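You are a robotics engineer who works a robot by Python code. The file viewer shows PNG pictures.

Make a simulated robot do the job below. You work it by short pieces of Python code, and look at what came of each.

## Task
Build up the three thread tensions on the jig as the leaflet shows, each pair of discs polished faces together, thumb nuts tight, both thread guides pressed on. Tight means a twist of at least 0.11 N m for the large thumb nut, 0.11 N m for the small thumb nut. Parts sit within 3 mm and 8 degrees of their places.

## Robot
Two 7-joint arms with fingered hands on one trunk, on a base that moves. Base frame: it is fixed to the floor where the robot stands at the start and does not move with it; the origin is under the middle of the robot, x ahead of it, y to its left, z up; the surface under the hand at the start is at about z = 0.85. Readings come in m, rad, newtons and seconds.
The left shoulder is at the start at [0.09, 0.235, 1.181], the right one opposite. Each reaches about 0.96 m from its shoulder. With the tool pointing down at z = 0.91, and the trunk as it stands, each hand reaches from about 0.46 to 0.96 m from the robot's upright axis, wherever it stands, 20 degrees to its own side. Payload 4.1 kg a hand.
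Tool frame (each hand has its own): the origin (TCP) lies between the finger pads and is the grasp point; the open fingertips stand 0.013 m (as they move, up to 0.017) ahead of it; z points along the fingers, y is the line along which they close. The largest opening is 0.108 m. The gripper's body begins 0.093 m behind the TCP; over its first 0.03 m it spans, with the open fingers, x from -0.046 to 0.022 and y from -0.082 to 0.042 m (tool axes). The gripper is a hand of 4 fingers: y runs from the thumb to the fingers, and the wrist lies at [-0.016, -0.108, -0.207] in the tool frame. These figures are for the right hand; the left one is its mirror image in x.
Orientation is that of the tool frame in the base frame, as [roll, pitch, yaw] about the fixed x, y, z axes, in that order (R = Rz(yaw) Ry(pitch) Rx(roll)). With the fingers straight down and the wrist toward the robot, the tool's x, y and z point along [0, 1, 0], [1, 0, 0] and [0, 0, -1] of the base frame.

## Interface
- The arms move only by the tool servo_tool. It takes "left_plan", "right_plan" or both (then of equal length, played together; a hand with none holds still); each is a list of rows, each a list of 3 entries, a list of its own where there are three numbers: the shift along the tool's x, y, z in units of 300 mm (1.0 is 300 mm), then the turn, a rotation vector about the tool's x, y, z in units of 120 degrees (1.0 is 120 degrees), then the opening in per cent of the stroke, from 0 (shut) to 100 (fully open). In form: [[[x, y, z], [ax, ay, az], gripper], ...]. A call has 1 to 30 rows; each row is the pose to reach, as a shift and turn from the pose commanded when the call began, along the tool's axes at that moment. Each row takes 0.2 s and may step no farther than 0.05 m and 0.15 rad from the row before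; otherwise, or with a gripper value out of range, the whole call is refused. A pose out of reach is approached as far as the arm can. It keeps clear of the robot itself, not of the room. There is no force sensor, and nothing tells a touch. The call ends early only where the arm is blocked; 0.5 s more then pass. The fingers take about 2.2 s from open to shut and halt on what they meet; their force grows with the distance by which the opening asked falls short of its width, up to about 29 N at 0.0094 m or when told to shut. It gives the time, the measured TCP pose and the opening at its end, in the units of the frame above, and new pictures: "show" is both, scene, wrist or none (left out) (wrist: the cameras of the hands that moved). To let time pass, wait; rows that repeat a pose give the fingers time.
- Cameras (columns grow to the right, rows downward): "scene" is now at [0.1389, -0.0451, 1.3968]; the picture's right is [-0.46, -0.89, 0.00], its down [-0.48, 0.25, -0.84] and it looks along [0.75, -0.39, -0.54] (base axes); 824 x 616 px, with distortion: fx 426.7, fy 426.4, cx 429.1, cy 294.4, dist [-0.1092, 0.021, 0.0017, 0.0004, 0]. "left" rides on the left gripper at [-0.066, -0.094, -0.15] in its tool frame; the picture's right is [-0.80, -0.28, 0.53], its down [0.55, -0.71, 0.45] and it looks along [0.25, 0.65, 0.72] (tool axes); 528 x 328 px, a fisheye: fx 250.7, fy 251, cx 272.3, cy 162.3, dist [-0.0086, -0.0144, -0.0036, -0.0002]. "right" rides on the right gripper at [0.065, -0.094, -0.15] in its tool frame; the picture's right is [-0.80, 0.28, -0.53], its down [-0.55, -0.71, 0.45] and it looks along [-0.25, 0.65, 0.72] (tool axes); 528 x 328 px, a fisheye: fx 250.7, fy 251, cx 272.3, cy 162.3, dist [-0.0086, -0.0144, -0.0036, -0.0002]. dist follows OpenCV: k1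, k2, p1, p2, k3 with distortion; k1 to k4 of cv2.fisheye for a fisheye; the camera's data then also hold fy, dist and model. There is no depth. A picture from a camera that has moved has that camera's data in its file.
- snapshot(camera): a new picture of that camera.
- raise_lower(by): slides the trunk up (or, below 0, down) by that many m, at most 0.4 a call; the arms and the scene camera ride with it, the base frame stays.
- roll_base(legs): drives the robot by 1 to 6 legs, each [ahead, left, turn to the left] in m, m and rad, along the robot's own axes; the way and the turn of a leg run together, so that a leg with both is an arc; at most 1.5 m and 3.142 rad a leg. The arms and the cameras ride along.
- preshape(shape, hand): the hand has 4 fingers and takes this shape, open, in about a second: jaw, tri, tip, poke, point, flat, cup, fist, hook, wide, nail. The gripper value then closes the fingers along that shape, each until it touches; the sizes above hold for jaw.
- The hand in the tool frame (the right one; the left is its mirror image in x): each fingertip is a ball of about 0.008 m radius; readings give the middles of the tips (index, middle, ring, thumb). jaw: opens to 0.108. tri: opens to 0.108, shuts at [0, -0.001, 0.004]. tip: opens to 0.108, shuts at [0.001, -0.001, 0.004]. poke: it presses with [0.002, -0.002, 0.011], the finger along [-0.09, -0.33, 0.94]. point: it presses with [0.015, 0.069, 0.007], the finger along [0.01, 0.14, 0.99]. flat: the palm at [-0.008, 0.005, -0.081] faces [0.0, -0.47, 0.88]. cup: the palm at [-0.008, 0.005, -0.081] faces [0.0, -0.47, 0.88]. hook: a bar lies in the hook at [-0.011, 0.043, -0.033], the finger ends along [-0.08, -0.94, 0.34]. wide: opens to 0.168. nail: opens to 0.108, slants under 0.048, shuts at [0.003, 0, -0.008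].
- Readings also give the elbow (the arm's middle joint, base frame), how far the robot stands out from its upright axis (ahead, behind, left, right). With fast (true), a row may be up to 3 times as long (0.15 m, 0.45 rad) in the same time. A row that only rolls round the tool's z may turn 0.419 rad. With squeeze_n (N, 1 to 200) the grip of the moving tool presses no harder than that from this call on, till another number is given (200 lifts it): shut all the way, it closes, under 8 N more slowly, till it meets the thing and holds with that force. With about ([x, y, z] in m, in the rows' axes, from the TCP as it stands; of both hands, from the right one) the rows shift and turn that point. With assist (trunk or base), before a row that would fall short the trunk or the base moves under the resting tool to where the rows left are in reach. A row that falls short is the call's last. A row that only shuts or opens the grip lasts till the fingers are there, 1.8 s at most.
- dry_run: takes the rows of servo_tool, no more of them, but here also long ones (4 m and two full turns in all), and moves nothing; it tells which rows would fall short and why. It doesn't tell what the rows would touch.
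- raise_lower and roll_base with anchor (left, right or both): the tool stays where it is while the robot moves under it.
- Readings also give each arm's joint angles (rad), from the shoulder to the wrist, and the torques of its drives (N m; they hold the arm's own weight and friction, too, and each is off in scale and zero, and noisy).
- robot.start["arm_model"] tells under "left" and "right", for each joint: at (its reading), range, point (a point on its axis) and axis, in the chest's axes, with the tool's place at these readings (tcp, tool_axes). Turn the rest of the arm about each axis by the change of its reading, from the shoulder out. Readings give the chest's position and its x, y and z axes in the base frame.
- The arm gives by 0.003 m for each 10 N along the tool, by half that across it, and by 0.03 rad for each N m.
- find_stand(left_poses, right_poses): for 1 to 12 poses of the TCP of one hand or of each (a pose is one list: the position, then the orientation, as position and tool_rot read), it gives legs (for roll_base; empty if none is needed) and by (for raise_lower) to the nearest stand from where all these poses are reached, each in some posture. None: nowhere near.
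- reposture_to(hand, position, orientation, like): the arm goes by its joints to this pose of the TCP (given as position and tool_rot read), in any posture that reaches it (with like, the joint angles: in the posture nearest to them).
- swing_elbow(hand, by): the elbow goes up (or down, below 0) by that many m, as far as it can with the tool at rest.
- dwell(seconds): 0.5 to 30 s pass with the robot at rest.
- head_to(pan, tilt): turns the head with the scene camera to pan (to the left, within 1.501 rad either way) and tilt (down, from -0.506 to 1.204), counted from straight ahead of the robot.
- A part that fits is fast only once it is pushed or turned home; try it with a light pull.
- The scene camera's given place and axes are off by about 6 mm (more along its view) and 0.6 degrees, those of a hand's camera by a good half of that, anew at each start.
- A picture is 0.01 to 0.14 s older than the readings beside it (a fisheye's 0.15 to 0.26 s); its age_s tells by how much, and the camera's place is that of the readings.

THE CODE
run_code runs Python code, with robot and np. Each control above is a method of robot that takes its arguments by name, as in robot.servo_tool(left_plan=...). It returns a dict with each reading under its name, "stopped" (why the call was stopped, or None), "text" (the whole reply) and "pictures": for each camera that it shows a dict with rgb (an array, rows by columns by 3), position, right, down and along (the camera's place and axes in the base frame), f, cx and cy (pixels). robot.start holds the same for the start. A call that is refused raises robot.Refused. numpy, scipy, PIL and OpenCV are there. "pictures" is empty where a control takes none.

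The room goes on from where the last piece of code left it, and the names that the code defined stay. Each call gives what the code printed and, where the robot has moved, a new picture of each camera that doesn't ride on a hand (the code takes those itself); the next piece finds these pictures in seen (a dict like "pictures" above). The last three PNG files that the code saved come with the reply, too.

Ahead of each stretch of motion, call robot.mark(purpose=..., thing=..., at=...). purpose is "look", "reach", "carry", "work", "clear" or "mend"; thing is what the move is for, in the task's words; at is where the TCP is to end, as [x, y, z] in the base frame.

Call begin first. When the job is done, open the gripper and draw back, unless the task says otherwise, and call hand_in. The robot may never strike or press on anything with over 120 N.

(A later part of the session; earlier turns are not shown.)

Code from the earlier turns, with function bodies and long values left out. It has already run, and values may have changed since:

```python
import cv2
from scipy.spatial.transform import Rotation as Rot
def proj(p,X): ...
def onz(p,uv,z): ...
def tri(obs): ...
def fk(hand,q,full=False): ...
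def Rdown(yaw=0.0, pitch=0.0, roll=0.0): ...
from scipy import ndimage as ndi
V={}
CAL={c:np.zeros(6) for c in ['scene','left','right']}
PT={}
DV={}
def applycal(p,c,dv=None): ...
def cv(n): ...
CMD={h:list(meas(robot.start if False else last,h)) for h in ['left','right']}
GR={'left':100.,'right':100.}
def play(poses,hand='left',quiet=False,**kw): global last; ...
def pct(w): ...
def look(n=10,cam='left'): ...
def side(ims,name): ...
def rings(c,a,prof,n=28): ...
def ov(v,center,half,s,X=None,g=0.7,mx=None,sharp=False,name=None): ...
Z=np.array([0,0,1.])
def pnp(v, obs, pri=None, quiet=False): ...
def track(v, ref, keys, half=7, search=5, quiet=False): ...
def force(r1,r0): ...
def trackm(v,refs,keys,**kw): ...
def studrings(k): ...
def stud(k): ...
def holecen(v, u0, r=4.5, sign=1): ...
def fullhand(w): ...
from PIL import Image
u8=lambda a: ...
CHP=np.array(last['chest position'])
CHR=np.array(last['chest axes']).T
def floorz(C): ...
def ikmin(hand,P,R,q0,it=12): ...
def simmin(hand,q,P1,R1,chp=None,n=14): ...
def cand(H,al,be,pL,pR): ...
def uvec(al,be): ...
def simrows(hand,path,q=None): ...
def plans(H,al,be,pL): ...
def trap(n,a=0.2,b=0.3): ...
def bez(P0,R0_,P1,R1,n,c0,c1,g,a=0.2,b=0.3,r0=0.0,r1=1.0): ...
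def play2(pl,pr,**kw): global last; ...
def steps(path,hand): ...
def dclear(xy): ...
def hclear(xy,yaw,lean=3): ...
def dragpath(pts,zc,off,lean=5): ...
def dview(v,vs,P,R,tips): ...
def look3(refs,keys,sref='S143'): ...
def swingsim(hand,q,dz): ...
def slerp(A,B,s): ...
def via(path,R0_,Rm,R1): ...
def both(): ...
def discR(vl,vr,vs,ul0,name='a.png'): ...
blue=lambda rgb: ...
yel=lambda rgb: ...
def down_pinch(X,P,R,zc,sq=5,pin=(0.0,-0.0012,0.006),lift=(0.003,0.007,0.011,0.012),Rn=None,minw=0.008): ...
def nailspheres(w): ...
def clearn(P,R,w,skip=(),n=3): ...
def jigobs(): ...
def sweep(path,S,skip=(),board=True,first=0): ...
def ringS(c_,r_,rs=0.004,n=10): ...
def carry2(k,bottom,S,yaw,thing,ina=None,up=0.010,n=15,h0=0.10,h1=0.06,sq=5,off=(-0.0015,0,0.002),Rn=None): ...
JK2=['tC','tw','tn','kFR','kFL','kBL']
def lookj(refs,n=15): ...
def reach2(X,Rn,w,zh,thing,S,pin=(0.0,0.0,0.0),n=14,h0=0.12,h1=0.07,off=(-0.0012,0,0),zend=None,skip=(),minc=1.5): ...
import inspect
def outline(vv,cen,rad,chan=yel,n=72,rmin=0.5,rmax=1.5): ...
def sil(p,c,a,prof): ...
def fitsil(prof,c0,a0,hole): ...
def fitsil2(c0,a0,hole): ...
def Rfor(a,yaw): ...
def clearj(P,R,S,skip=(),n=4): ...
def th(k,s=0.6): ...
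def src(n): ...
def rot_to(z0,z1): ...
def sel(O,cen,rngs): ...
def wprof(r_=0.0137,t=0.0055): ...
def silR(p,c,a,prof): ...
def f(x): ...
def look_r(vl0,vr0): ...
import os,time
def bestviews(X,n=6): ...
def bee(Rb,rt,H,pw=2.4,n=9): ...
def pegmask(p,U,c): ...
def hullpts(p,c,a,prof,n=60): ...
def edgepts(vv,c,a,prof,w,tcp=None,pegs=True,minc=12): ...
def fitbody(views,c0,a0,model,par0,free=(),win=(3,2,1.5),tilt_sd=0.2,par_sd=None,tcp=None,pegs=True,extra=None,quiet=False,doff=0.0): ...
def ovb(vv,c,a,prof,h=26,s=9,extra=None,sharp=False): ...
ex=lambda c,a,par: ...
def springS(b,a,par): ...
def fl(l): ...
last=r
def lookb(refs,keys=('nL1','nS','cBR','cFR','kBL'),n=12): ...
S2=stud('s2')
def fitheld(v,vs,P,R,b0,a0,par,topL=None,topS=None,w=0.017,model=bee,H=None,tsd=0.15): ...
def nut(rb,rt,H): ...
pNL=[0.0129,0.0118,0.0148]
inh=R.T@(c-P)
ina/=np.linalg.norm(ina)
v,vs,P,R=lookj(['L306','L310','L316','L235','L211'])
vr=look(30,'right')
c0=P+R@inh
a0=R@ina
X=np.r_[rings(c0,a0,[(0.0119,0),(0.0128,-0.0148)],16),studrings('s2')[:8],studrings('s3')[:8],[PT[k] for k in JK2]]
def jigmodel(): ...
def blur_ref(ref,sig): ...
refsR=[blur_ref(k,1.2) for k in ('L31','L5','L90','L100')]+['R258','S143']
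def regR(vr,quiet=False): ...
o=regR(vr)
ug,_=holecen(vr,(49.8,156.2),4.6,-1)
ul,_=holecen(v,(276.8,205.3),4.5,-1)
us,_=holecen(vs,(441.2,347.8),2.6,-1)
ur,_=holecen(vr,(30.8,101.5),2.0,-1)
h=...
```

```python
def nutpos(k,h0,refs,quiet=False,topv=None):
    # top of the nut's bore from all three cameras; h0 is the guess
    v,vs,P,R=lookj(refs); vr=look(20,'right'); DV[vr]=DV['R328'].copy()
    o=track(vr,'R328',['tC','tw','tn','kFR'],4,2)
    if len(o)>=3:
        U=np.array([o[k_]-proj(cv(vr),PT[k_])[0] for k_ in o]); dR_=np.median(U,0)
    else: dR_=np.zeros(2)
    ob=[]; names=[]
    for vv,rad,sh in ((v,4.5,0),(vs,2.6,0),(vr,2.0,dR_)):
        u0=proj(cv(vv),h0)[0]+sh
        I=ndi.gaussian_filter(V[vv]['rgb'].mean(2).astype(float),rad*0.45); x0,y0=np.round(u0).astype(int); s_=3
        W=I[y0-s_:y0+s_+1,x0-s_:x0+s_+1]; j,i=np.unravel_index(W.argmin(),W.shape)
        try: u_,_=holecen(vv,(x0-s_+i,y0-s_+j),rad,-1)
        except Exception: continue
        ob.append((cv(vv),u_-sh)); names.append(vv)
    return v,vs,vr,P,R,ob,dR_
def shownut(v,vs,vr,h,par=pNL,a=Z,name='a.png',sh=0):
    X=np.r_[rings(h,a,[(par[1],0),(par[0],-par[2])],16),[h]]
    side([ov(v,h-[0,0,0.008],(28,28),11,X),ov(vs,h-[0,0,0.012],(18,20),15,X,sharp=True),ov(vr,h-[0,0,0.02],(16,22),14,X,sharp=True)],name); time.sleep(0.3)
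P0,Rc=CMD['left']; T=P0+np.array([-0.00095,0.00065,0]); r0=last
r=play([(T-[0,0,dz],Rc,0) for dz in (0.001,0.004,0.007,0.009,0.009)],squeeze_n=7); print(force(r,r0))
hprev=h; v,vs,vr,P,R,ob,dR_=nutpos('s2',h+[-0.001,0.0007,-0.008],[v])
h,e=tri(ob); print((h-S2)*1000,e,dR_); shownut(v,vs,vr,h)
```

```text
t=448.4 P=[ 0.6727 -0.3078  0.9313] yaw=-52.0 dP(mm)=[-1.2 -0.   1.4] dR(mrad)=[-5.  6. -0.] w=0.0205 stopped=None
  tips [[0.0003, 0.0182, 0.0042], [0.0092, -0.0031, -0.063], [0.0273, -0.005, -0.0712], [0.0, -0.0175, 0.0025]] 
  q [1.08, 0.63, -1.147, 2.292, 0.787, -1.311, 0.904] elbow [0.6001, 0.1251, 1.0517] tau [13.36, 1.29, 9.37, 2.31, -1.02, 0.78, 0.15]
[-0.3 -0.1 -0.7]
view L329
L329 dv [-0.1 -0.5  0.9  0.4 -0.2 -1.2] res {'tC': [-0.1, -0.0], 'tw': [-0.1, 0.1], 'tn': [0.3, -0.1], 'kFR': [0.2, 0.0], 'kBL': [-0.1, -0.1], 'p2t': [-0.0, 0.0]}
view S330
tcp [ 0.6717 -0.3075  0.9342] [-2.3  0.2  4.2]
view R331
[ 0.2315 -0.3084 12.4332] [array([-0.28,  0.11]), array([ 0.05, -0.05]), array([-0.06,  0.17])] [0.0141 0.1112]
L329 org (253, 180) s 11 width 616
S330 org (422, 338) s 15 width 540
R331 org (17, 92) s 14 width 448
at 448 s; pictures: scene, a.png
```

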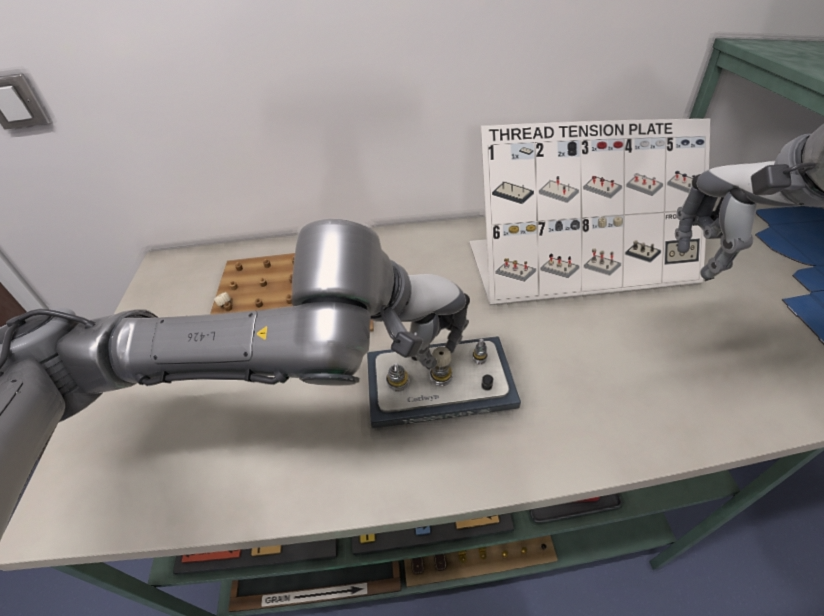

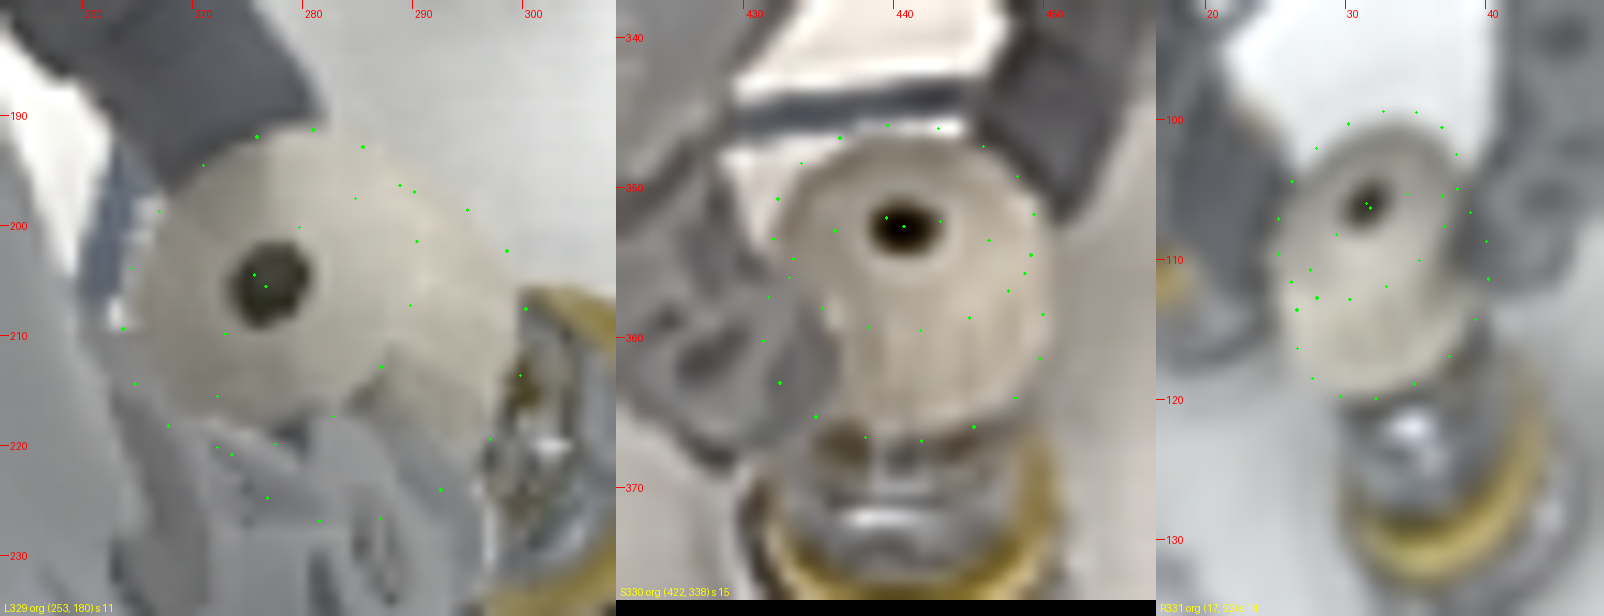

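```python
P0,Rc=CMD['left']; r0=last
r=play([(P0-[0,0,dz],Rc,0) for dz in (0.0015,0.003,0.003)],squeeze_n=7); print(force(r,r0))
v,vs,vr,P,R,ob,dR_=nutpos('s2',h+[0,0,-0.002],[v])
h,e=tri(ob); print((h-S2)*1000,e,dR_,ob[0][1]); shownut(v,vs,vr,h)
```

```text
t=449.1 P=[ 0.6724 -0.3079  0.9282] yaw=-52.0 dP(mm)=[-1.5 -0.1  1.3] dR(mrad)=[-4.  4. -1.] w=0.0206 stopped=None
  tips [[0.0003, 0.0182, 0.0042], [0.0092, -0.0031, -0.063], [0.0273, -0.005, -0.0712], [0.0, -0.0175, 0.0025]] 
  q [1.075, 0.63, -1.148, 2.29, 0.784, -1.307, 0.902] elbow [0.5976, 0.1278, 1.0527] tau [12.43, 1.79, 8.89, 1.44, -0.94, 0.68, 0.05]
[ 1.4 -0.7 -2.6]
view L332
L332 dv [-0.6  0.7 -0.2  0.8 -0.5 -1. ] res {'tC': [0.1, 0.0], 'tw': [0.1, 0.0], 'tn': [0.1, 0.1], 'kFR': [-0.1, 0.0], 'kBL': [-0.0, -0.1], 'p1t': [-2.8, -0.9], 'p2t': [0.2, 0.4]}
view S333
tcp [ 0.672  -0.3073  0.9308] [-1.9  0.5  3.8]
view R334
[0.4199 0.1535 9.6829] [array([-0.58, -0.05]), array([0.03, 0.12]), array([-0.07,  0.19])] [0.0088 0.2036] [276.9708 205.5774]
L332 org (253, 180) s 11 width 616
S333 org (422, 339) s 15 width 540
R334 org (18, 93) s 14 width 448
at 449 s; pictures: scene, a.png
```

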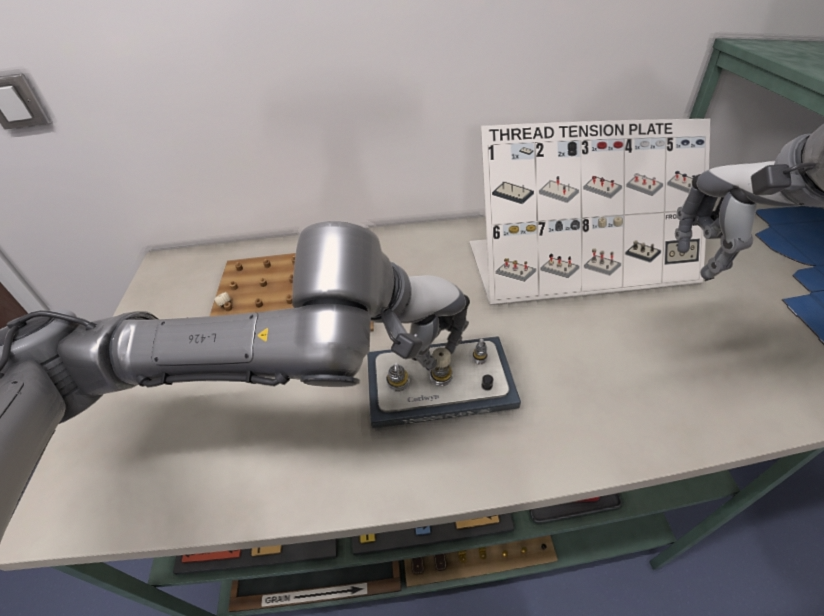

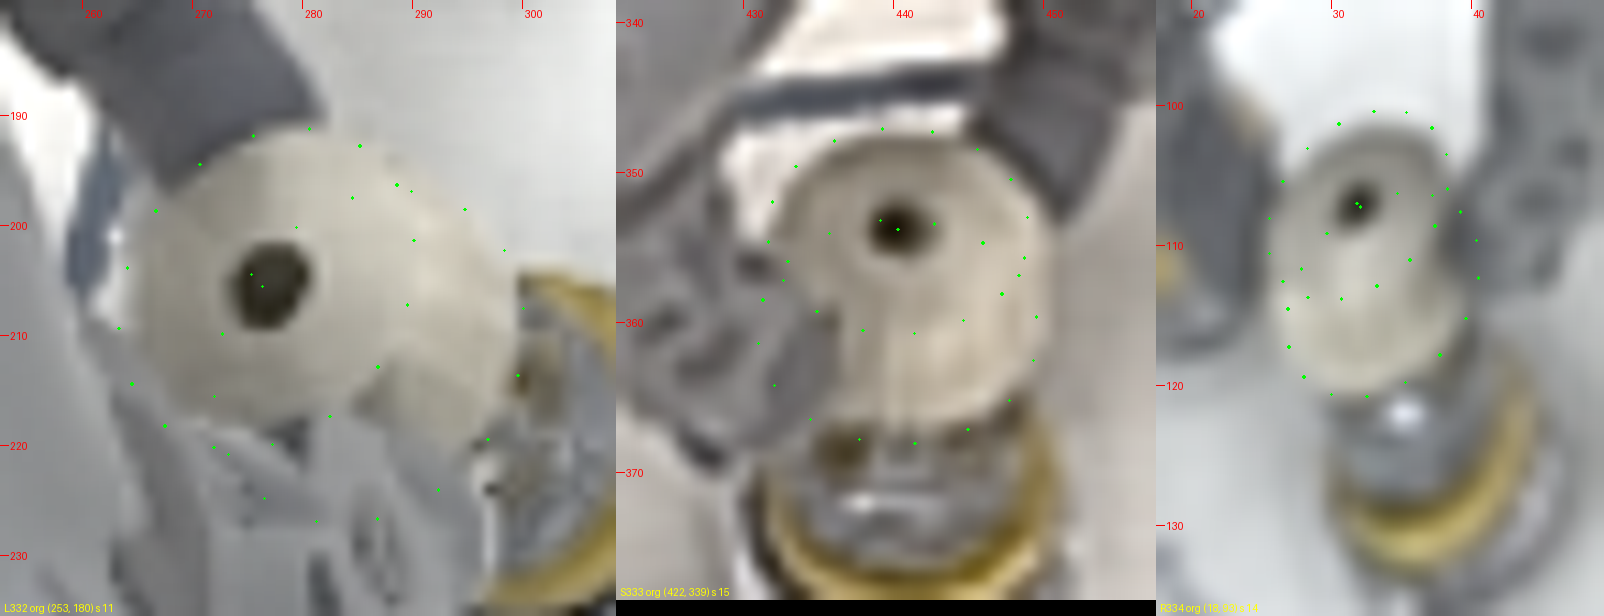

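```python
P0,Rc=CMD['left']
r=play([(P0-[0,0,dz],Rc,0) for dz in (0.002,0.002)],squeeze_n=7); print(force(r,r0))
v,vs,vr,P,R,ob,dR_=nutpos('s2',h+[0,0,-0.001],[v])
h,e=tri(ob); print((h-S2)*1000,e,dR_,ob[0][1]); shownut(v,vs,vr,h)
```

```text
t=449.6 P=[ 0.6742 -0.3088  0.9286] yaw=-51.9 dP(mm)=[ 0.3 -1.   3.7] dR(mrad)=[-5.  5.  1.] w=0.021 stopped=None
  tips [[0.0003, 0.0182, 0.0042], [0.0092, -0.0031, -0.063], [0.0273, -0.005, -0.0712], [0.0004, -0.0184, 0.0024]] 
  q [1.073, 0.628, -1.15, 2.286, 0.78, -1.307, 0.902] elbow [0.5979, 0.1256, 1.0515] tau [12.21, 0.63, 6.99, 1.84, -0.35, 0.45, 0.15]
[-0.5 -0.4 -4.5]
view L335
L335 dv [-0.1  1.2  0.3  0.6 -0.3 -0.7] res {'tC': [-0.0, 0.0], 'tw': [0.0, 0.0], 'tn': [0.0, 0.1], 'kFR': [-0.0, -0.0], 'kBL': [-0.1, -0.1], 'p1t': [-0.1, -0.1], 'p2t': [0.2, 0.1]}
view S336
tcp [ 0.6722 -0.3072  0.9303] [-1.8  0.6  5.3]
view R337
[0.5006 0.2244 9.4543] [array([-0.41, -0.14]), array([-0.04,  0.11]), array([-0.04,  0.13])] [-0.166   0.0202] [276.6932 205.5066]
L335 org (253, 180) s 11 width 616
S336 org (422, 339) s 15 width 540
R337 org (18, 93) s 14 width 448
at 450 s; pictures: scene, a.png
```

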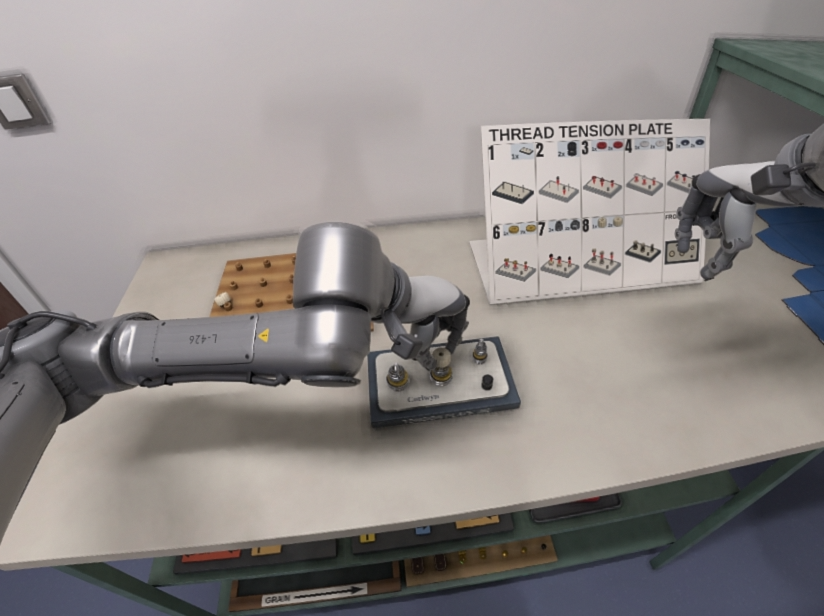

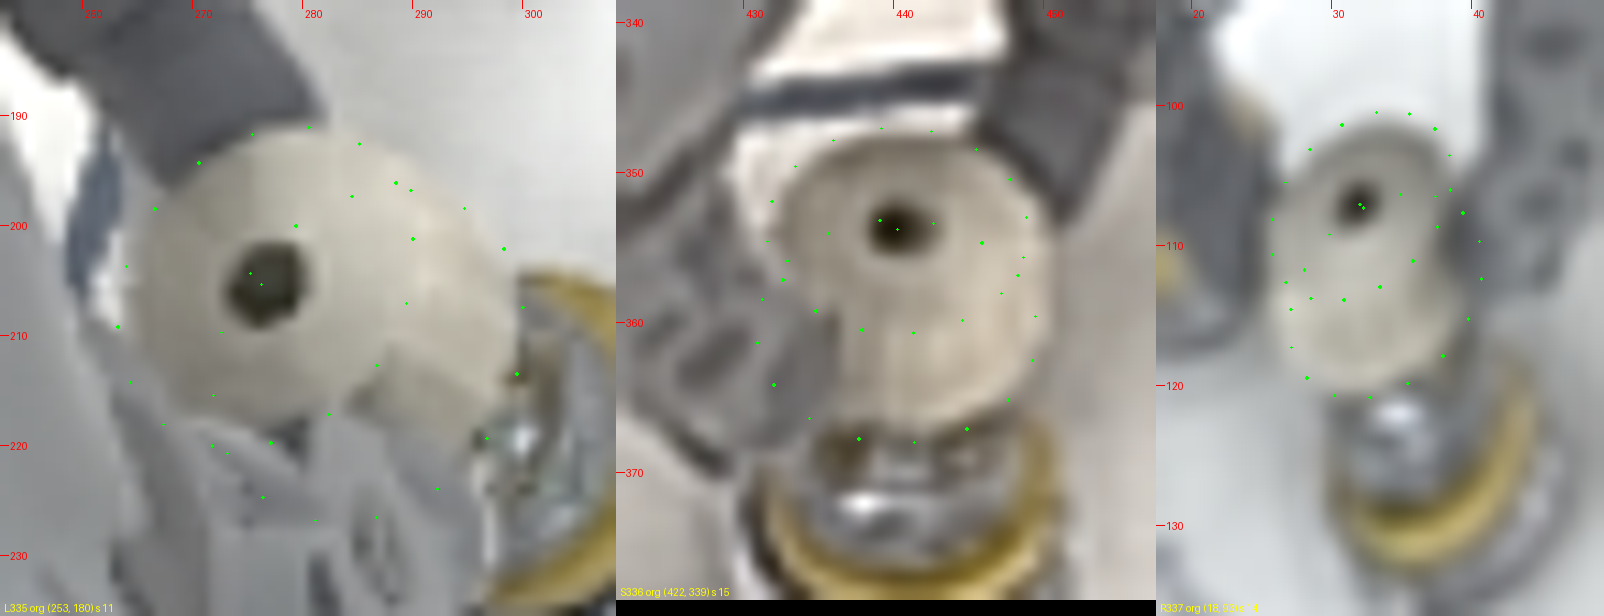

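```python
def turnpath(dyaw,axis_t,dz=0.0,rate=0.30,g=None,start=None,shift=(0,0),ease=True):
    # turn the hand about the upright line through the tool point axis_t
    P0,R0_=start if start is not None else CMD['left']; A=P0+R0_@axis_t; g=GR['left'] if g is None else g
    n=int(np.ceil(abs(np.radians(dyaw))/rate))+(2 if ease else 0); out=[]
    w=np.ones(n)
    if ease and n>=4: w[0]=w[-1]=0.35; w[1]=w[-2]=0.75
    for s in np.cumsum(w)/w.sum():
        Q=Rot.from_euler('z',dyaw*s,degrees=True).as_matrix(); out.append((A+Q@(P0-A)+np.r_[shift,dz]*s,Q@R0_,g))
    return out
axis_t=np.array([-0.0013,-0.0007,0.004])
path=turnpath(-66,axis_t,dz=0.0003); res=simrows('left',path); print(steps(path,'left'),np.round(res[1:5],2),sweep([(p_[0]+[-0.0018,0.0006,0.005],p_[1],0) for p_ in path],fullhand(0.021),board=False,skip=('s2','c2'),first=1))
robot.mark(purpose='work',thing='screw the large thumb nut onto the middle stud',at=path[-1][0].tolist())
HN=[(0,h[2])]; tot=-66
r=play(path,squeeze_n=9)
v,vs,vr,P,R,ob,dR_=nutpos('s2',h+[0,0,-0.0005],[v,'L306','L211'])
h,e=tri(ob); print((h-S2)*1000,e,dR_,ob[0][1],'in hand',(R.T@(h-P)*1000).round(1)); shownut(v,vs,vr,h)
```

```text
(0.0, 0.274) [0.   0.26 0.6  1.06] [('w2', 23.6), ('c1', 23.8), ('s1', 24.0), ('d2', 24.4)]
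t=451.2 P=[ 0.6718 -0.3082  0.929 ] yaw=-117.9 dP(mm)=[-1.6  1.2  3.8] dR(mrad)=[-3.  1.  1.] w=0.0235 stopped=None
  tips [[-0.0003, 0.0164, 0.0043], [0.0092, -0.0031, -0.063], [0.0273, -0.005, -0.0712], [0.0005, -0.0177, 0.0029]] 
  q [1.26, 0.628, -1.105, 1.932, 1.805, -1.148, -0.606] elbow [0.6247, 0.1057, 1.119] tau [14.2, 0.85, 10.03, 1.54, -0.03, 0.92, 0.25]
view L338
L338 dv [-2.9  0.   0.   0.1  0.3 39. ] res {'tC': [0.1, -0.3], 'tw': [0.1, 0.0], 'tn': [0.1, 0.1], 'kFR': [-0.9, 1.3], 'kFL': [0.0, -0.2]}
view S339
tcp [ 0.6722 -0.3084  0.9297] [-1.2  0.9  4.4]
view R340
[ 1.6718  0.3239 11.0132] [array([-1.64,  1.53]), array([-0.52, -1.49]), array([-1.22,  2.31])] [0.3188 0.1747] [275.3149 205.3258] in hand [ 0.6 -0.6 -4.2]
L338 org (251, 182) s 11 width 616
S339 org (422, 337) s 15 width 540
R340 org (18, 92) s 14 width 448
at 451 s; pictures: scene, a.png
```

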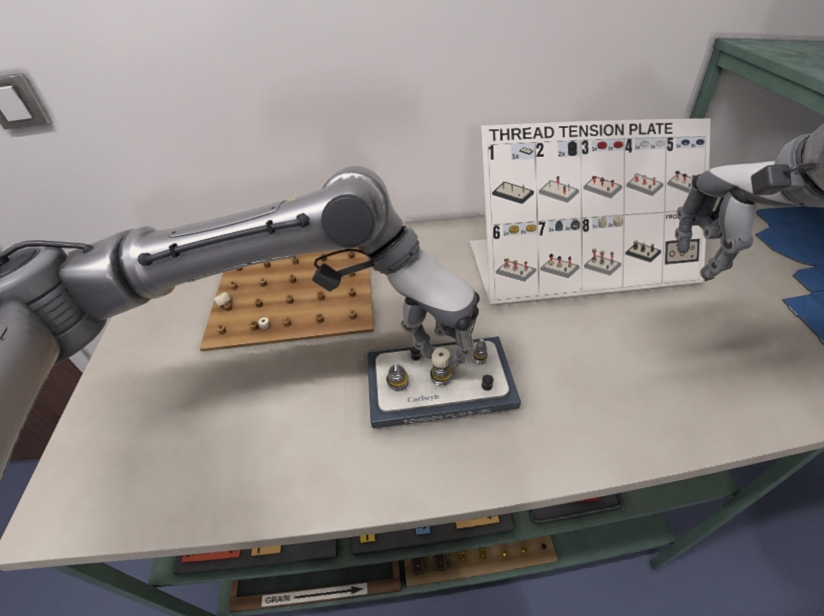

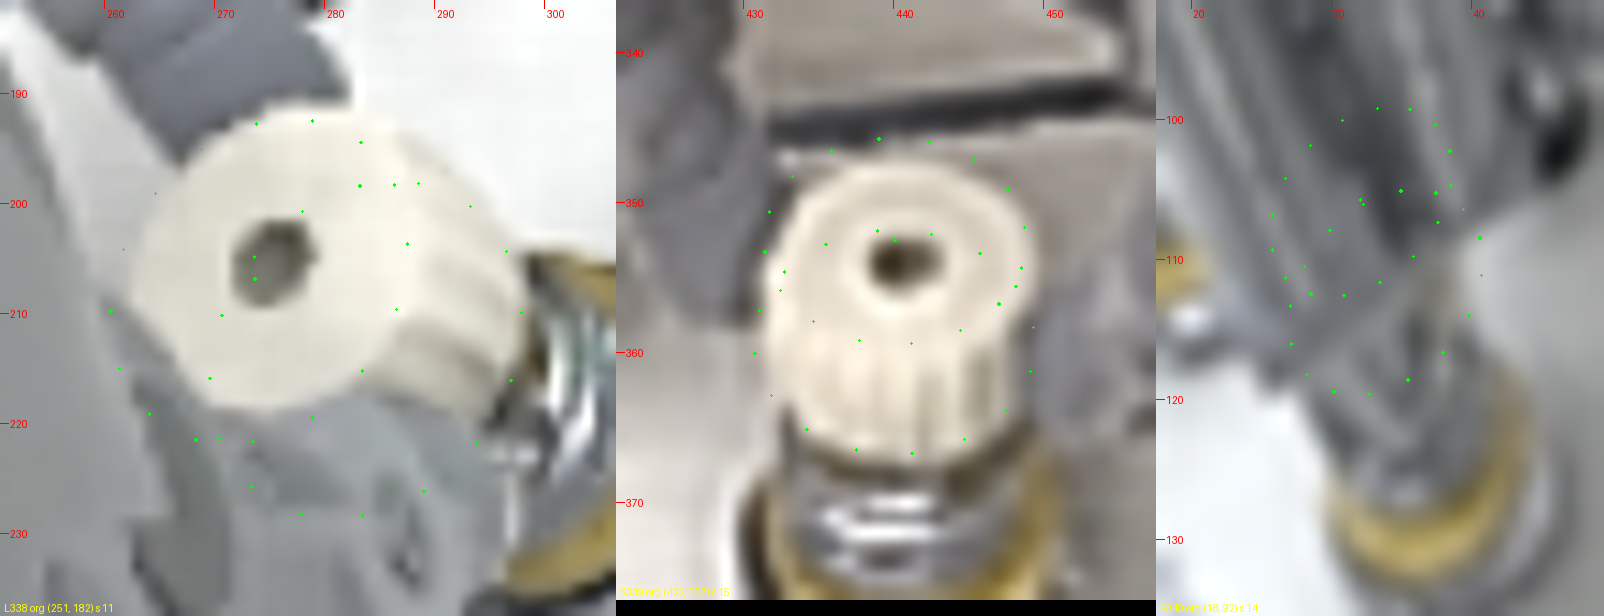

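```python
def jigcheck(vs,ref='S336',pr=True):
    A=V[vs]['rgb'].mean(2).astype(np.float32); B=V[ref]['rgb'].mean(2).astype(np.float32); out={}
    for k,(x,y) in {'FL':(378,420),'FR':(515,403),'BR':(498,343),'g2':(487,382),'text':(423,399),'leaf':(500,232),'leaf2':(690,150),'boardFL':(208,345)}.items():
        T=cv2.resize(B[y-9:y+10,x-9:x+10],None,fx=8,fy=8,interpolation=cv2.INTER_CUBIC); I=cv2.resize(A[y-15:y+16,x-15:x+16],None,fx=8,fy=8,interpolation=cv2.INTER_CUBIC)
        M=cv2.matchTemplate(I,T,cv2.TM_CCOEFF_NORMED); j,i=np.unravel_index(M.argmax(),M.shape); out[k]=(float((i-48)/8),float((j-48)/8),round(float(M.max()),2))
    if pr: print(out)
    return out
jigcheck(vs); jigcheck(vs,'S143')
print(trackm(v,['L211'],JK2),{k:proj(applycal(V[v],CAL['left'],None),PT[k])[0].round(1) for k in JK2})
DV[v]=np.zeros(6); im=ov(v,(330,200),(150,120),4,jigmodel()); im.save('a.png'); time.sleep(0.3)
```

```text
{'FL': (-0.375, 0.125, 0.93), 'FR': (0.125, 0.125, 1.0), 'BR': (0.125, 0.125, 1.0), 'g2': (0.125, 0.0, 0.98), 'text': (0.125, 0.125, 0.97), 'leaf': (0.0, -0.125, 0.99), 'leaf2': (0.375, -0.125, 1.0), 'boardFL': (5.25, -4.375, 0.25)}
{'FL': (0.0, -0.125, 0.99), 'FR': (-0.125, -0.25, 1.0), 'BR': (-0.25, 0.125, 0.96), 'g2': (-0.25, -0.375, 0.96), 'text': (-0.125, -0.125, 0.99), 'leaf': (0.0, 0.125, 0.99), 'leaf2': (4.875, 6.0, 0.29), 'boardFL': (-0.375, -0.375, 0.98)}
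{'tC': array([365.7758, 223.3667]), 'tw': array([348.9844, 214.8058]), 'tn': array([335.1931, 204.8346]), 'kFR': array([272.7863, 156.7302]), 'kFL': array([408.1218, 237.9744])} {'tC': array([365.1, 222.5]), 'tw': array([348.2, 214.8]), 'tn': array([334.1, 205.5]), 'kFR': array([268.9, 161.4]), 'kFL': array([407.7, 235. ]), 'kBL': array([347.6, 329.7])}
L338 org (180, 80) s 4 width 1200
at 451 s; pictures: a.png
```

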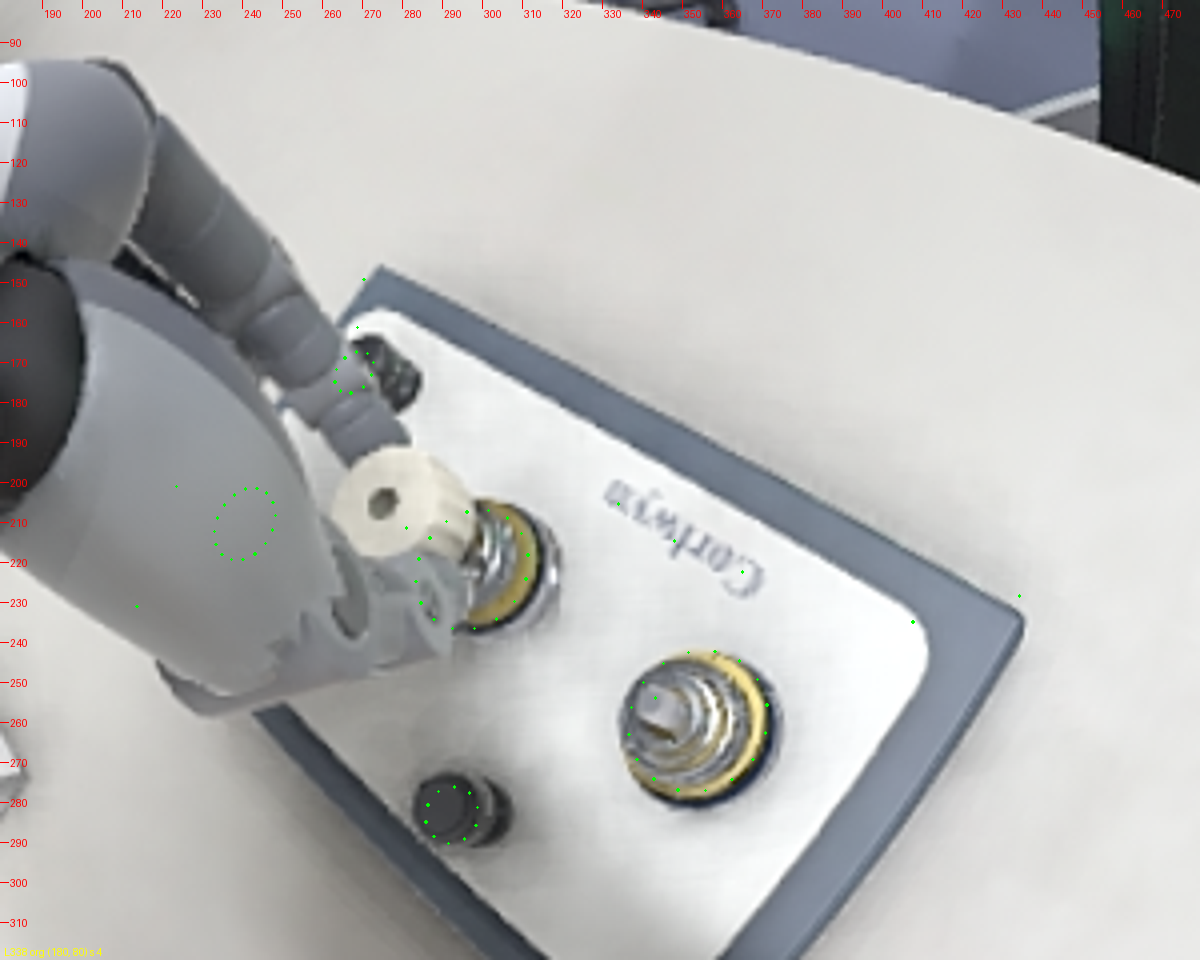

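```python
def holeS(vs,u0):
    u_,_=holecen(vs,u0,2.6,-1); return u_
def zS(vs,k,u0):
    # height of the nut's top from the head camera, taking it on the stud's axis
    u_=holeS(vs,u0); p=cv(vs); zz=np.arange(0.920,0.945,0.00005); U=proj(p,np.c_[np.tile(stud(k)[:2],(len(zz),1)),zz]); i=np.abs(U[:,1]-u_[1]).argmin()
    return round((zz[i]-stud(k)[2])*1000,2),u_.round(2),round(float(u_[0]-U[i,0]),2)
for k_ in ('S330','S333','S336','S339'): print(k_,zS(k_,'s2',(440.3,353.6)))
axis_t=np.array([-0.0006,-0.0008,0.004])
path=turnpath(-60,axis_t,dz=0.0); path+=[path[-1]]; res=simrows('left',path); print(np.round(res[1:5],2))
r=play(path,squeeze_n=9); tot-=60
v,vs,P,R=lookj([v]); print(zS(vs,'s2',(440.3,354)))
ul,_=holecen(v,(275.5,205.4),4.5,-1); h,e=tri([(cv(v),ul),(cv(vs),holeS(vs,(440.3,354)))]); print(ul,(h-S2)*1000,e,'in hand',(R.T@(h-P)*1000).round(1)); shownut(v,vs,vr,h)
```

```text
S330 (np.float64(12.65), array([440.65, 352.67]), 0.15)
S333 (np.float64(10.45), array([440.28, 353.7 ]), -0.18)
S336 (np.float64(10.3), array([440.28, 353.69]), -0.18)
S339 (np.float64(9.85), array([440.62, 353.98]), 0.14)
[0.   0.23 0.23 1.12]
t=452.8 P=[ 0.6701 -0.3092  0.9264] yaw=-178.0 dP(mm)=[-2.3 -0.1  1.2] dR(mrad)=[-5.  5.  0.] w=0.0235 stopped=None
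  tips [[-0.0001, 0.016, 0.0028], [0.0092, -0.0031, -0.063], [0.0273, -0.005, -0.0712], [0.0013, -0.0189, 0.0031]] 
  q [1.377, 0.353, -1.091, 1.552, 2.072, -1.784, -1.557] elbow [0.6479, -0.0031, 1.1271] tau [15.22, 1.67, 8.53, 1.43, 0.55, -0.51, 0.23]
view L341
L341 dv [ 0.8  0.8  0.1 -0.5 -0.2 -1.1] res {'tC': [0.1, -0.0], 'tw': [-0.2, -0.1], 'tn': [-0.3, -0.5], 'kFL': [0.8, 1.1]}
view S342
tcp [ 0.6703 -0.3082  0.9282] [-2.1  0.9  3. ]
(np.float64(10.45), array([442.7 , 353.05]), 2.76)
[275.2684 206.2475] [-0.373  -1.6465  9.1621] [array([-2.57,  1.55]), array([-1.52,  0.71])] in hand [ 1.8 -0.6 -3.8]
L341 org (250, 183) s 11 width 616
S342 org (423, 339) s 15 width 540
R340 org (18, 94) s 14 width 448
at 453 s; pictures: scene, a.png
```

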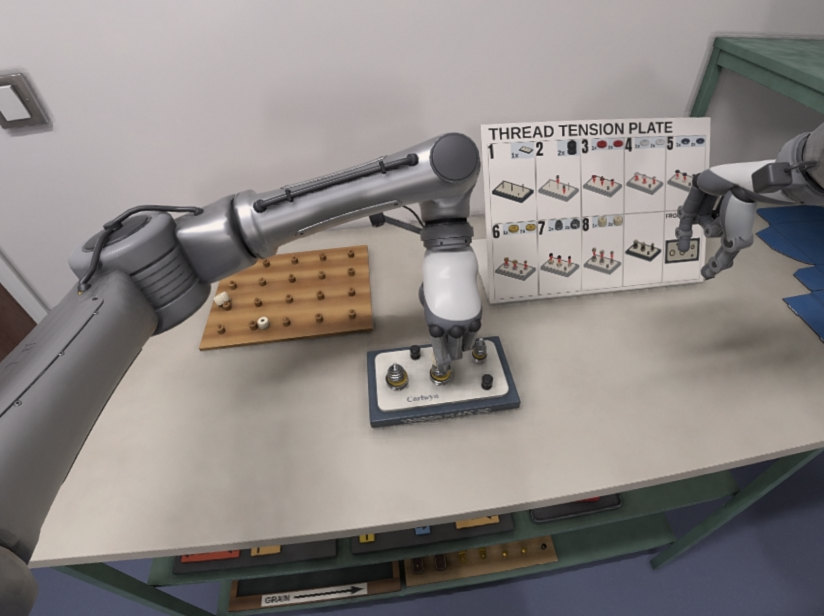

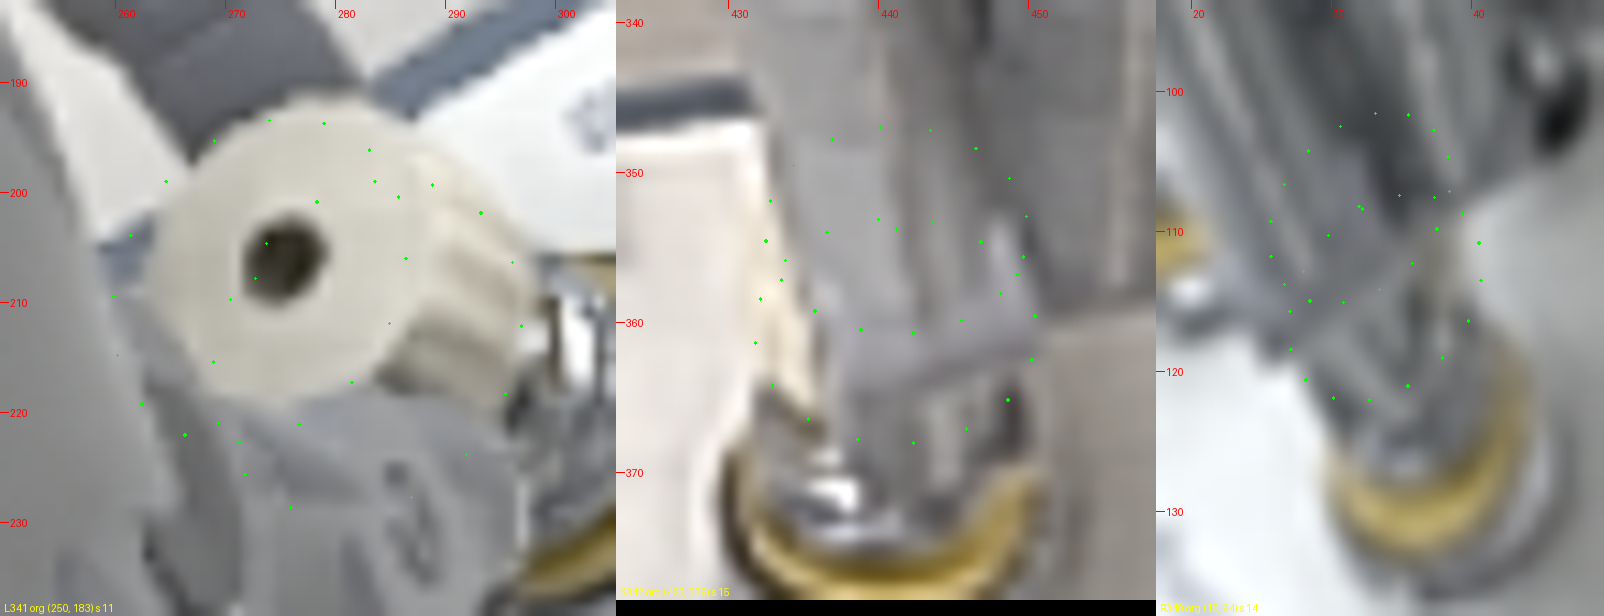

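```python
def zL(v,k,u0,rad=4.5):
    u_,_=holecen(v,u0,rad,-1); p=cv(v); zz=np.arange(0.920,0.945,0.00005); U=proj(p,np.c_[np.tile(stud(k)[:2],(len(zz),1)),zz]); d=np.linalg.norm(U-u_,axis=1); i=d.argmin()
    return round((zz[i]-stud(k)[2])*1000,2),u_.round(2),round(float(d[i]),2)
for k_ in ('L329','L332','L335','L341'): print(k_,zL(k_,'s2',(276,205.6)))
P0,Rc=CMD['left']; g=pct(0.032)
back=[(P0,Rc,g)]+turnpath(160,axis_t,dz=0.0005,rate=0.38,g=g); back+=[back[-1]]
res=simrows('left',back); print(steps(back,'left'),np.round(res[1:5],2),res[0].round(2),sweep([(p_[0]+[-0.0018,0.0006,0.002],p_[1],0) for p_ in back],fullhand(0.032),board=False,skip=('s2','c2'),first=1))
r=play(back,squeeze_n=9)
v,vs,vr,P,R,ob,dR_=nutpos('s2',S2+[0,0,0.008],['L326','L329','L335','L229','L233'])
h,e=tri([ob[0],ob[-1]]); print((h-S2)*1000,e,dR_,ob[0][1],'in hand',(R.T@(h-P)*1000).round(1),zL(v,'s2',ob[0][1])); shownut(v,vs,vr,h)
```

```text
L329 (np.float64(12.65), array([276.97, 205.45]), 0.51)
L332 (np.float64(9.45), array([276.97, 205.58]), 0.12)
L335 (np.float64(9.45), array([276.69, 205.5 ]), 0.4)
L341 (np.float64(9.1), array([275.27, 206.25]), 1.16)
(0.0, 0.341) [0.   0.22 0.22 1.04] [ 1.12  0.49 -1.25  2.29  0.57 -1.72  1.52] [('c1', 18.6), ('s1', 19.2), ('w2', 22.3), ('d2', 22.7)]
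t=456.3 P=[ 0.6727 -0.3078  0.9262] yaw=-18.1 dP(mm)=[-1.3  0.2  0.5] dR(mrad)=[-7.  4. -1.] w=0.0344 stopped=None
  tips [[-0.0006, 0.0226, 0.0036], [0.009, -0.0041, -0.0504], [0.0265, -0.0084, -0.0601], [0.0012, -0.024, 0.0023]] 
  q [1.098, 0.489, -1.241, 2.306, 0.555, -1.737, 1.513] elbow [0.6114, 0.0764, 1.0412] tau [13.77, 0.18, 8.94, 2.26, -1.27, 0.01, 0.08]
view L343
L343 dv [-1.   2.1  0.7  1.4  0.1 -7.1] res {'tn': [0.2, 0.1], 'kFR': [2.1, 0.4], 'tC': [-0.5, -0.3], 'tw': [-0.2, -0.2]}
view S344
tcp [ 0.6718 -0.3067  0.9279] [-2.2  1.3  2.2]
view R345
[0.0255 0.5686 9.1357] [array([0.21, 0.07]), array([ 0.02, -0.12])] [ 0.2665 -0.0579] [275.3956 204.7561] in hand [-1.3  0.1 -4. ] (np.float64(9.6), array([275.4 , 204.76]), 0.79)
L343 org (252, 180) s 11 width 616
S344 org (421, 340) s 15 width 540
R345 org (17, 93) s 14 width 448
at 456 s; pictures: scene, a.png
```

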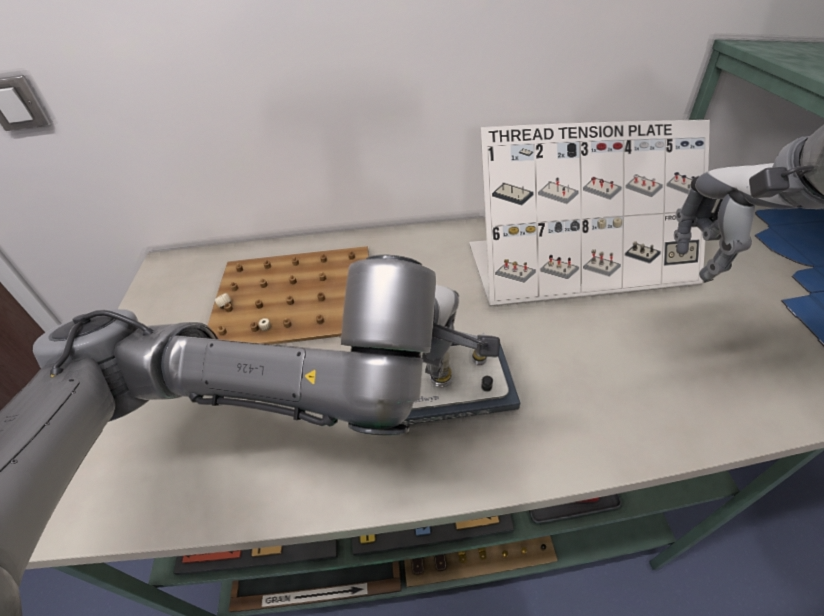

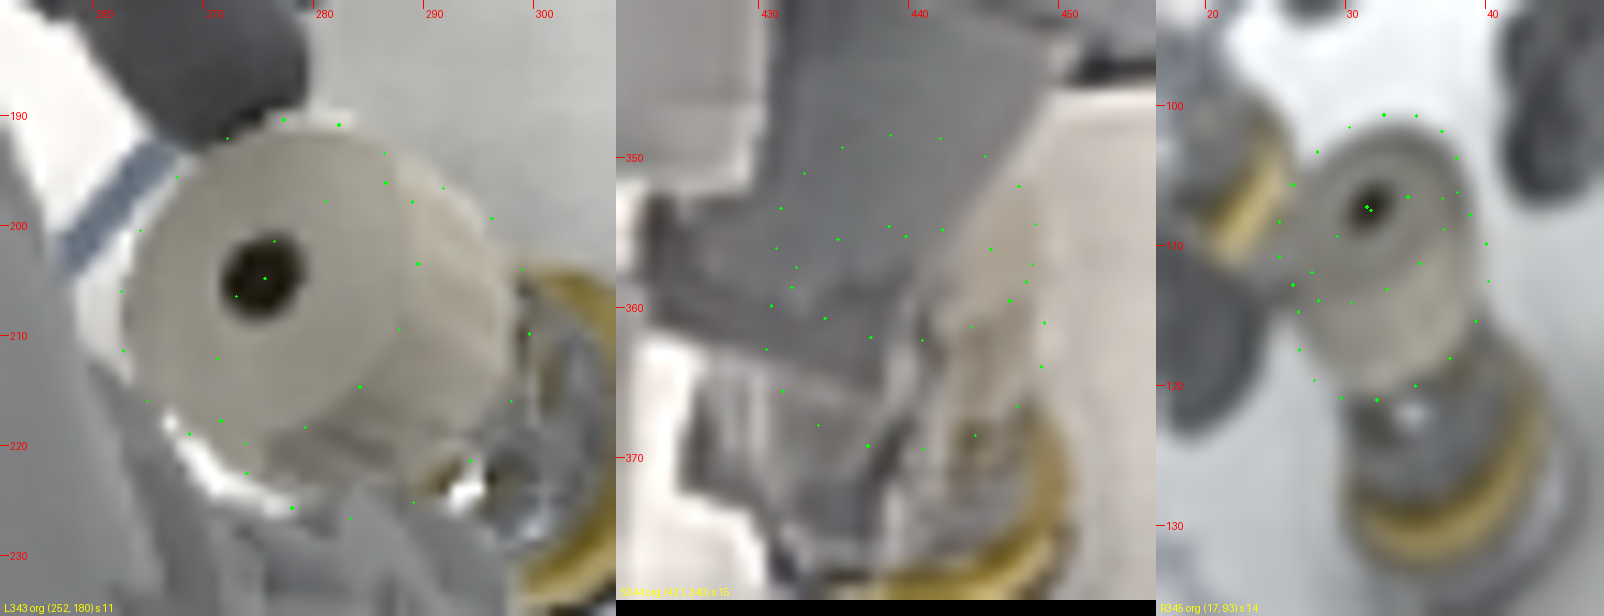

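```python
print(CHP,CHR.round(3)); print([k for k in last if k!='pictures'])
def elbow_to(hand,q,P,R,dz,chp):
    # self-motion that raises the elbow by dz
    q=np.array(q); z0=(fk(hand,q,True)[2]@CHR.T+chp)[3][2]
    for it in range(200):
        def tw(q_):
            p_,R_=fk(hand,q_)[:2]; return p_,R_
        p0,R0=tw(q); J=np.zeros((6,7)); ez=np.zeros(7); e0=(fk(hand,q,True)[2]@CHR.T+chp)[3][2]
        if abs(e0-z0-dz)<0.003: break
        for j in range(7):
            q2=q.copy(); q2[j]+=1e-5; p1,R1=tw(q2); J[:,j]=np.r_[p1-p0,Rot.from_matrix(R1@R0.T).as_rotvec()]/1e-5; ez[j]=((fk(hand,q2,True)[2]@CHR.T+chp)[3][2]-e0)/1e-5
        nvec=np.linalg.svd(J)[2][-1]; q=q+nvec*np.sign(nvec@ez)*np.sign(z0+dz-e0)*0.02
        q=ikmin(hand,CHR.T@(P-chp),CHR.T@R,q,4)[0]
    return q
def yawscan(T,q,yaws,chp):
    out=[]
    for yw in yaws:
        q,e,m=ikmin('left',CHR.T@(T-chp),CHR.T@Rdown(yw),q,8); out.append((yw,e,m,q.copy(),(fk('left',q,True)[2]@CHR.T+chp)))
        if e>0.001 or m<0.08: break
    return out
T=CMD['left'][0]; q00=np.array(last['left_joint angles'])
for dh in (0,0.08,0.16):
    chp=CHP+[0,0,dh]; q=q00.copy()
    for s in np.linspace(0,1,9): q=ikmin('left',CHR.T@(T-(CHP+[0,0,dh*s])),CHR.T@Rdown(-18),q,8)[0]
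    for de in (0,0.08,0.15,0.2):
        q1=elbow_to('left',q,T,Rdown(-18),de,chp) if de else q
        A=yawscan(T,q1,range(-18,120,6),chp); B=yawscan(T,A[max(0,len(A)-2)][3],range(A[max(0,len(A)-2)][0],-330,-6),chp)
        print(dh,de,'hi',A[-1][0],A[-1][3].round(2),'lo',B[-1][0],B[-1][3].round(2),'elbow z',round(A[0][4][3][2],2))
```

```text
[ 0.181  -0.2519  1.1693] [[ 1.    -0.     0.004]
 [ 0.     1.    -0.001]
 [-0.004  0.001  1.   ]]
['stopped', 'text', 'time_s', 'left_position', 'left_tool_rot', 'left_grip_width', 'left_shape', 'left_fingertips', 'left_joint angles', 'left_joint torques', 'left_elbow', 'right_position', 'right_tool_rot', 'right_grip_width', 'right_shape', 'right_fingertips', 'right_joint angles', 'right_joint torques', 'right_elbow', "left joints allow a turn about the tool's z of", 'trunk travel left (down, up)', 'robot x, y, heading', 'stands out', 'chest position', 'chest axes', 'head pan, tilt']
0 0 hi 0 [ 1.13  0.38 -1.24  2.23  0.59 -1.99  1.77] lo -204 [ 1.46  0.28 -1.18  1.49  2.04 -1.94 -1.95] elbow z 1.04
0 0.08 hi 12 [ 1.32  0.4  -1.38  2.22  0.79 -1.98  2.14] lo -222 [ 1.57  0.25 -1.32  1.51  2.05 -1.95 -2.24] elbow z 1.12
0 0.15 hi 30 [ 1.5   0.37 -1.48  2.15  1.07 -1.97  2.56] lo -234 [ 1.63  0.24 -1.41  1.55  2.03 -1.93 -2.42] elbow z 1.19
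0 0.2 hi 54 [ 1.65  0.31 -1.53  2.01  1.42 -1.94  2.96] lo -102 [ 2.21  0.44 -2.5   2.01  1.08  0.4   0.59] elbow z 1.24
0.08 0 hi 6 [ 0.98  0.32 -1.33  2.11  0.39 -1.96  1.8 ] lo -276 [ 1.56  0.19 -1.59  1.74  1.59 -1.9  -2.95] elbow z 1.08
0.08 0.08 hi 18 [ 1.17  0.33 -1.47  2.1   0.62 -1.98  2.2 ] lo -108 [ 2.07  0.33 -2.54  1.92  1.17  0.43  0.39] elbow z 1.16
0.08 0.15 hi 30 [ 1.36  0.32 -1.59  2.07  0.88 -1.93  2.54] lo -120 [ 1.98  0.37 -2.49  1.76  0.61  0.53  0.7 ] elbow z 1.23
0.08 0.2 hi 54 [ 1.49  0.24 -1.61  1.94  1.24 -1.93  2.95] lo -324 [ 2.3  -0.08 -2.36  1.65 -1.31  0.8  -0.65] elbow z 1.28
0.16 0 hi 18 [ 0.82  0.23 -1.38  1.91  0.22 -1.95  1.9 ] lo -276 [ 1.55  0.1  -1.8   1.63  1.57 -1.69 -2.97] elbow z 1.12
0.16 0.08 hi 30 [ 1.03  0.24 -1.52  1.9   0.52 -1.99  2.31] lo -126 [ 1.8   0.29 -2.5   1.59  0.5   0.55  0.67] elbow z 1.2
0.16 0.15 hi 42 [ 1.22  0.22 -1.64  1.88  0.82 -1.94  2.67] lo -324 [ 2.15 -0.21 -2.44  1.53 -1.38  0.77 -0.55] elbow z 1.27
0.16 0.2 hi 54 [ 1.37  0.18 -1.72  1.82  1.09 -1.85  2.93] lo -324 [ 2.05 -0.12 -2.33  1.53 -1.52  0.91 -0.53] elbow z 1.32
at 456 s; pictures: none, as the robot has not moved
```

```python
def zR(vr,k,u0,ref='R328'):
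    DV[vr]=DV['R328'].copy(); o=track(vr,ref,['tw','tn','kFR','g2top'],4,2)
    d=np.median([o[k_]-proj(cv(vr),PT[k_])[0] for k_ in o],0); u_,_=holecen(vr,u0,2.0,-1); u_=u_-d
    zz=np.arange(0.920,0.945,0.00005); U=proj(cv(vr),np.c_[np.tile(stud(k)[:2],(len(zz),1)),zz]); e=np.linalg.norm(U-u_,axis=1); i=e.argmin()
    return round(float(zz[i]-stud(k)[2])*1000,2),u_.round(2),round(float(e[i]),2)
for k_ in ('R331','R334','R337','R345'): print(k_,zR(k_,'s2',(31.9,107.0)))
ps=cv('S342'); prr=cv('R345')
print('leaflet bottom',onz(ps,np.array([[490,303],[705,284]]),0.853))
im=Image.fromarray(u8(V['R345']['rgb'])).resize((1056,656),Image.LANCZOS); im.save('a.png'); time.sleep(0.3)
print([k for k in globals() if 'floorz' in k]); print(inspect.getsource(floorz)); print(last["left joints allow a turn about the tool's z of"])
```

```text
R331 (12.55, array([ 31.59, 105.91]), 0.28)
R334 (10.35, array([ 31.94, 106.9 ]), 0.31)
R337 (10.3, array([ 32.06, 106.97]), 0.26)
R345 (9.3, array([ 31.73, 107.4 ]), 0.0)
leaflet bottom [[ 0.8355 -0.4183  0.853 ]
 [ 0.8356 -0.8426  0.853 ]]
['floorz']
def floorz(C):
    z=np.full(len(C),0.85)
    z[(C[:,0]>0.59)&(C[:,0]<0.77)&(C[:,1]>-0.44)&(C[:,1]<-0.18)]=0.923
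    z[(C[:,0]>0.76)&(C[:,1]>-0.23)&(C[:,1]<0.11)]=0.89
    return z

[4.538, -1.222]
at 456 s; pictures: a.png
```

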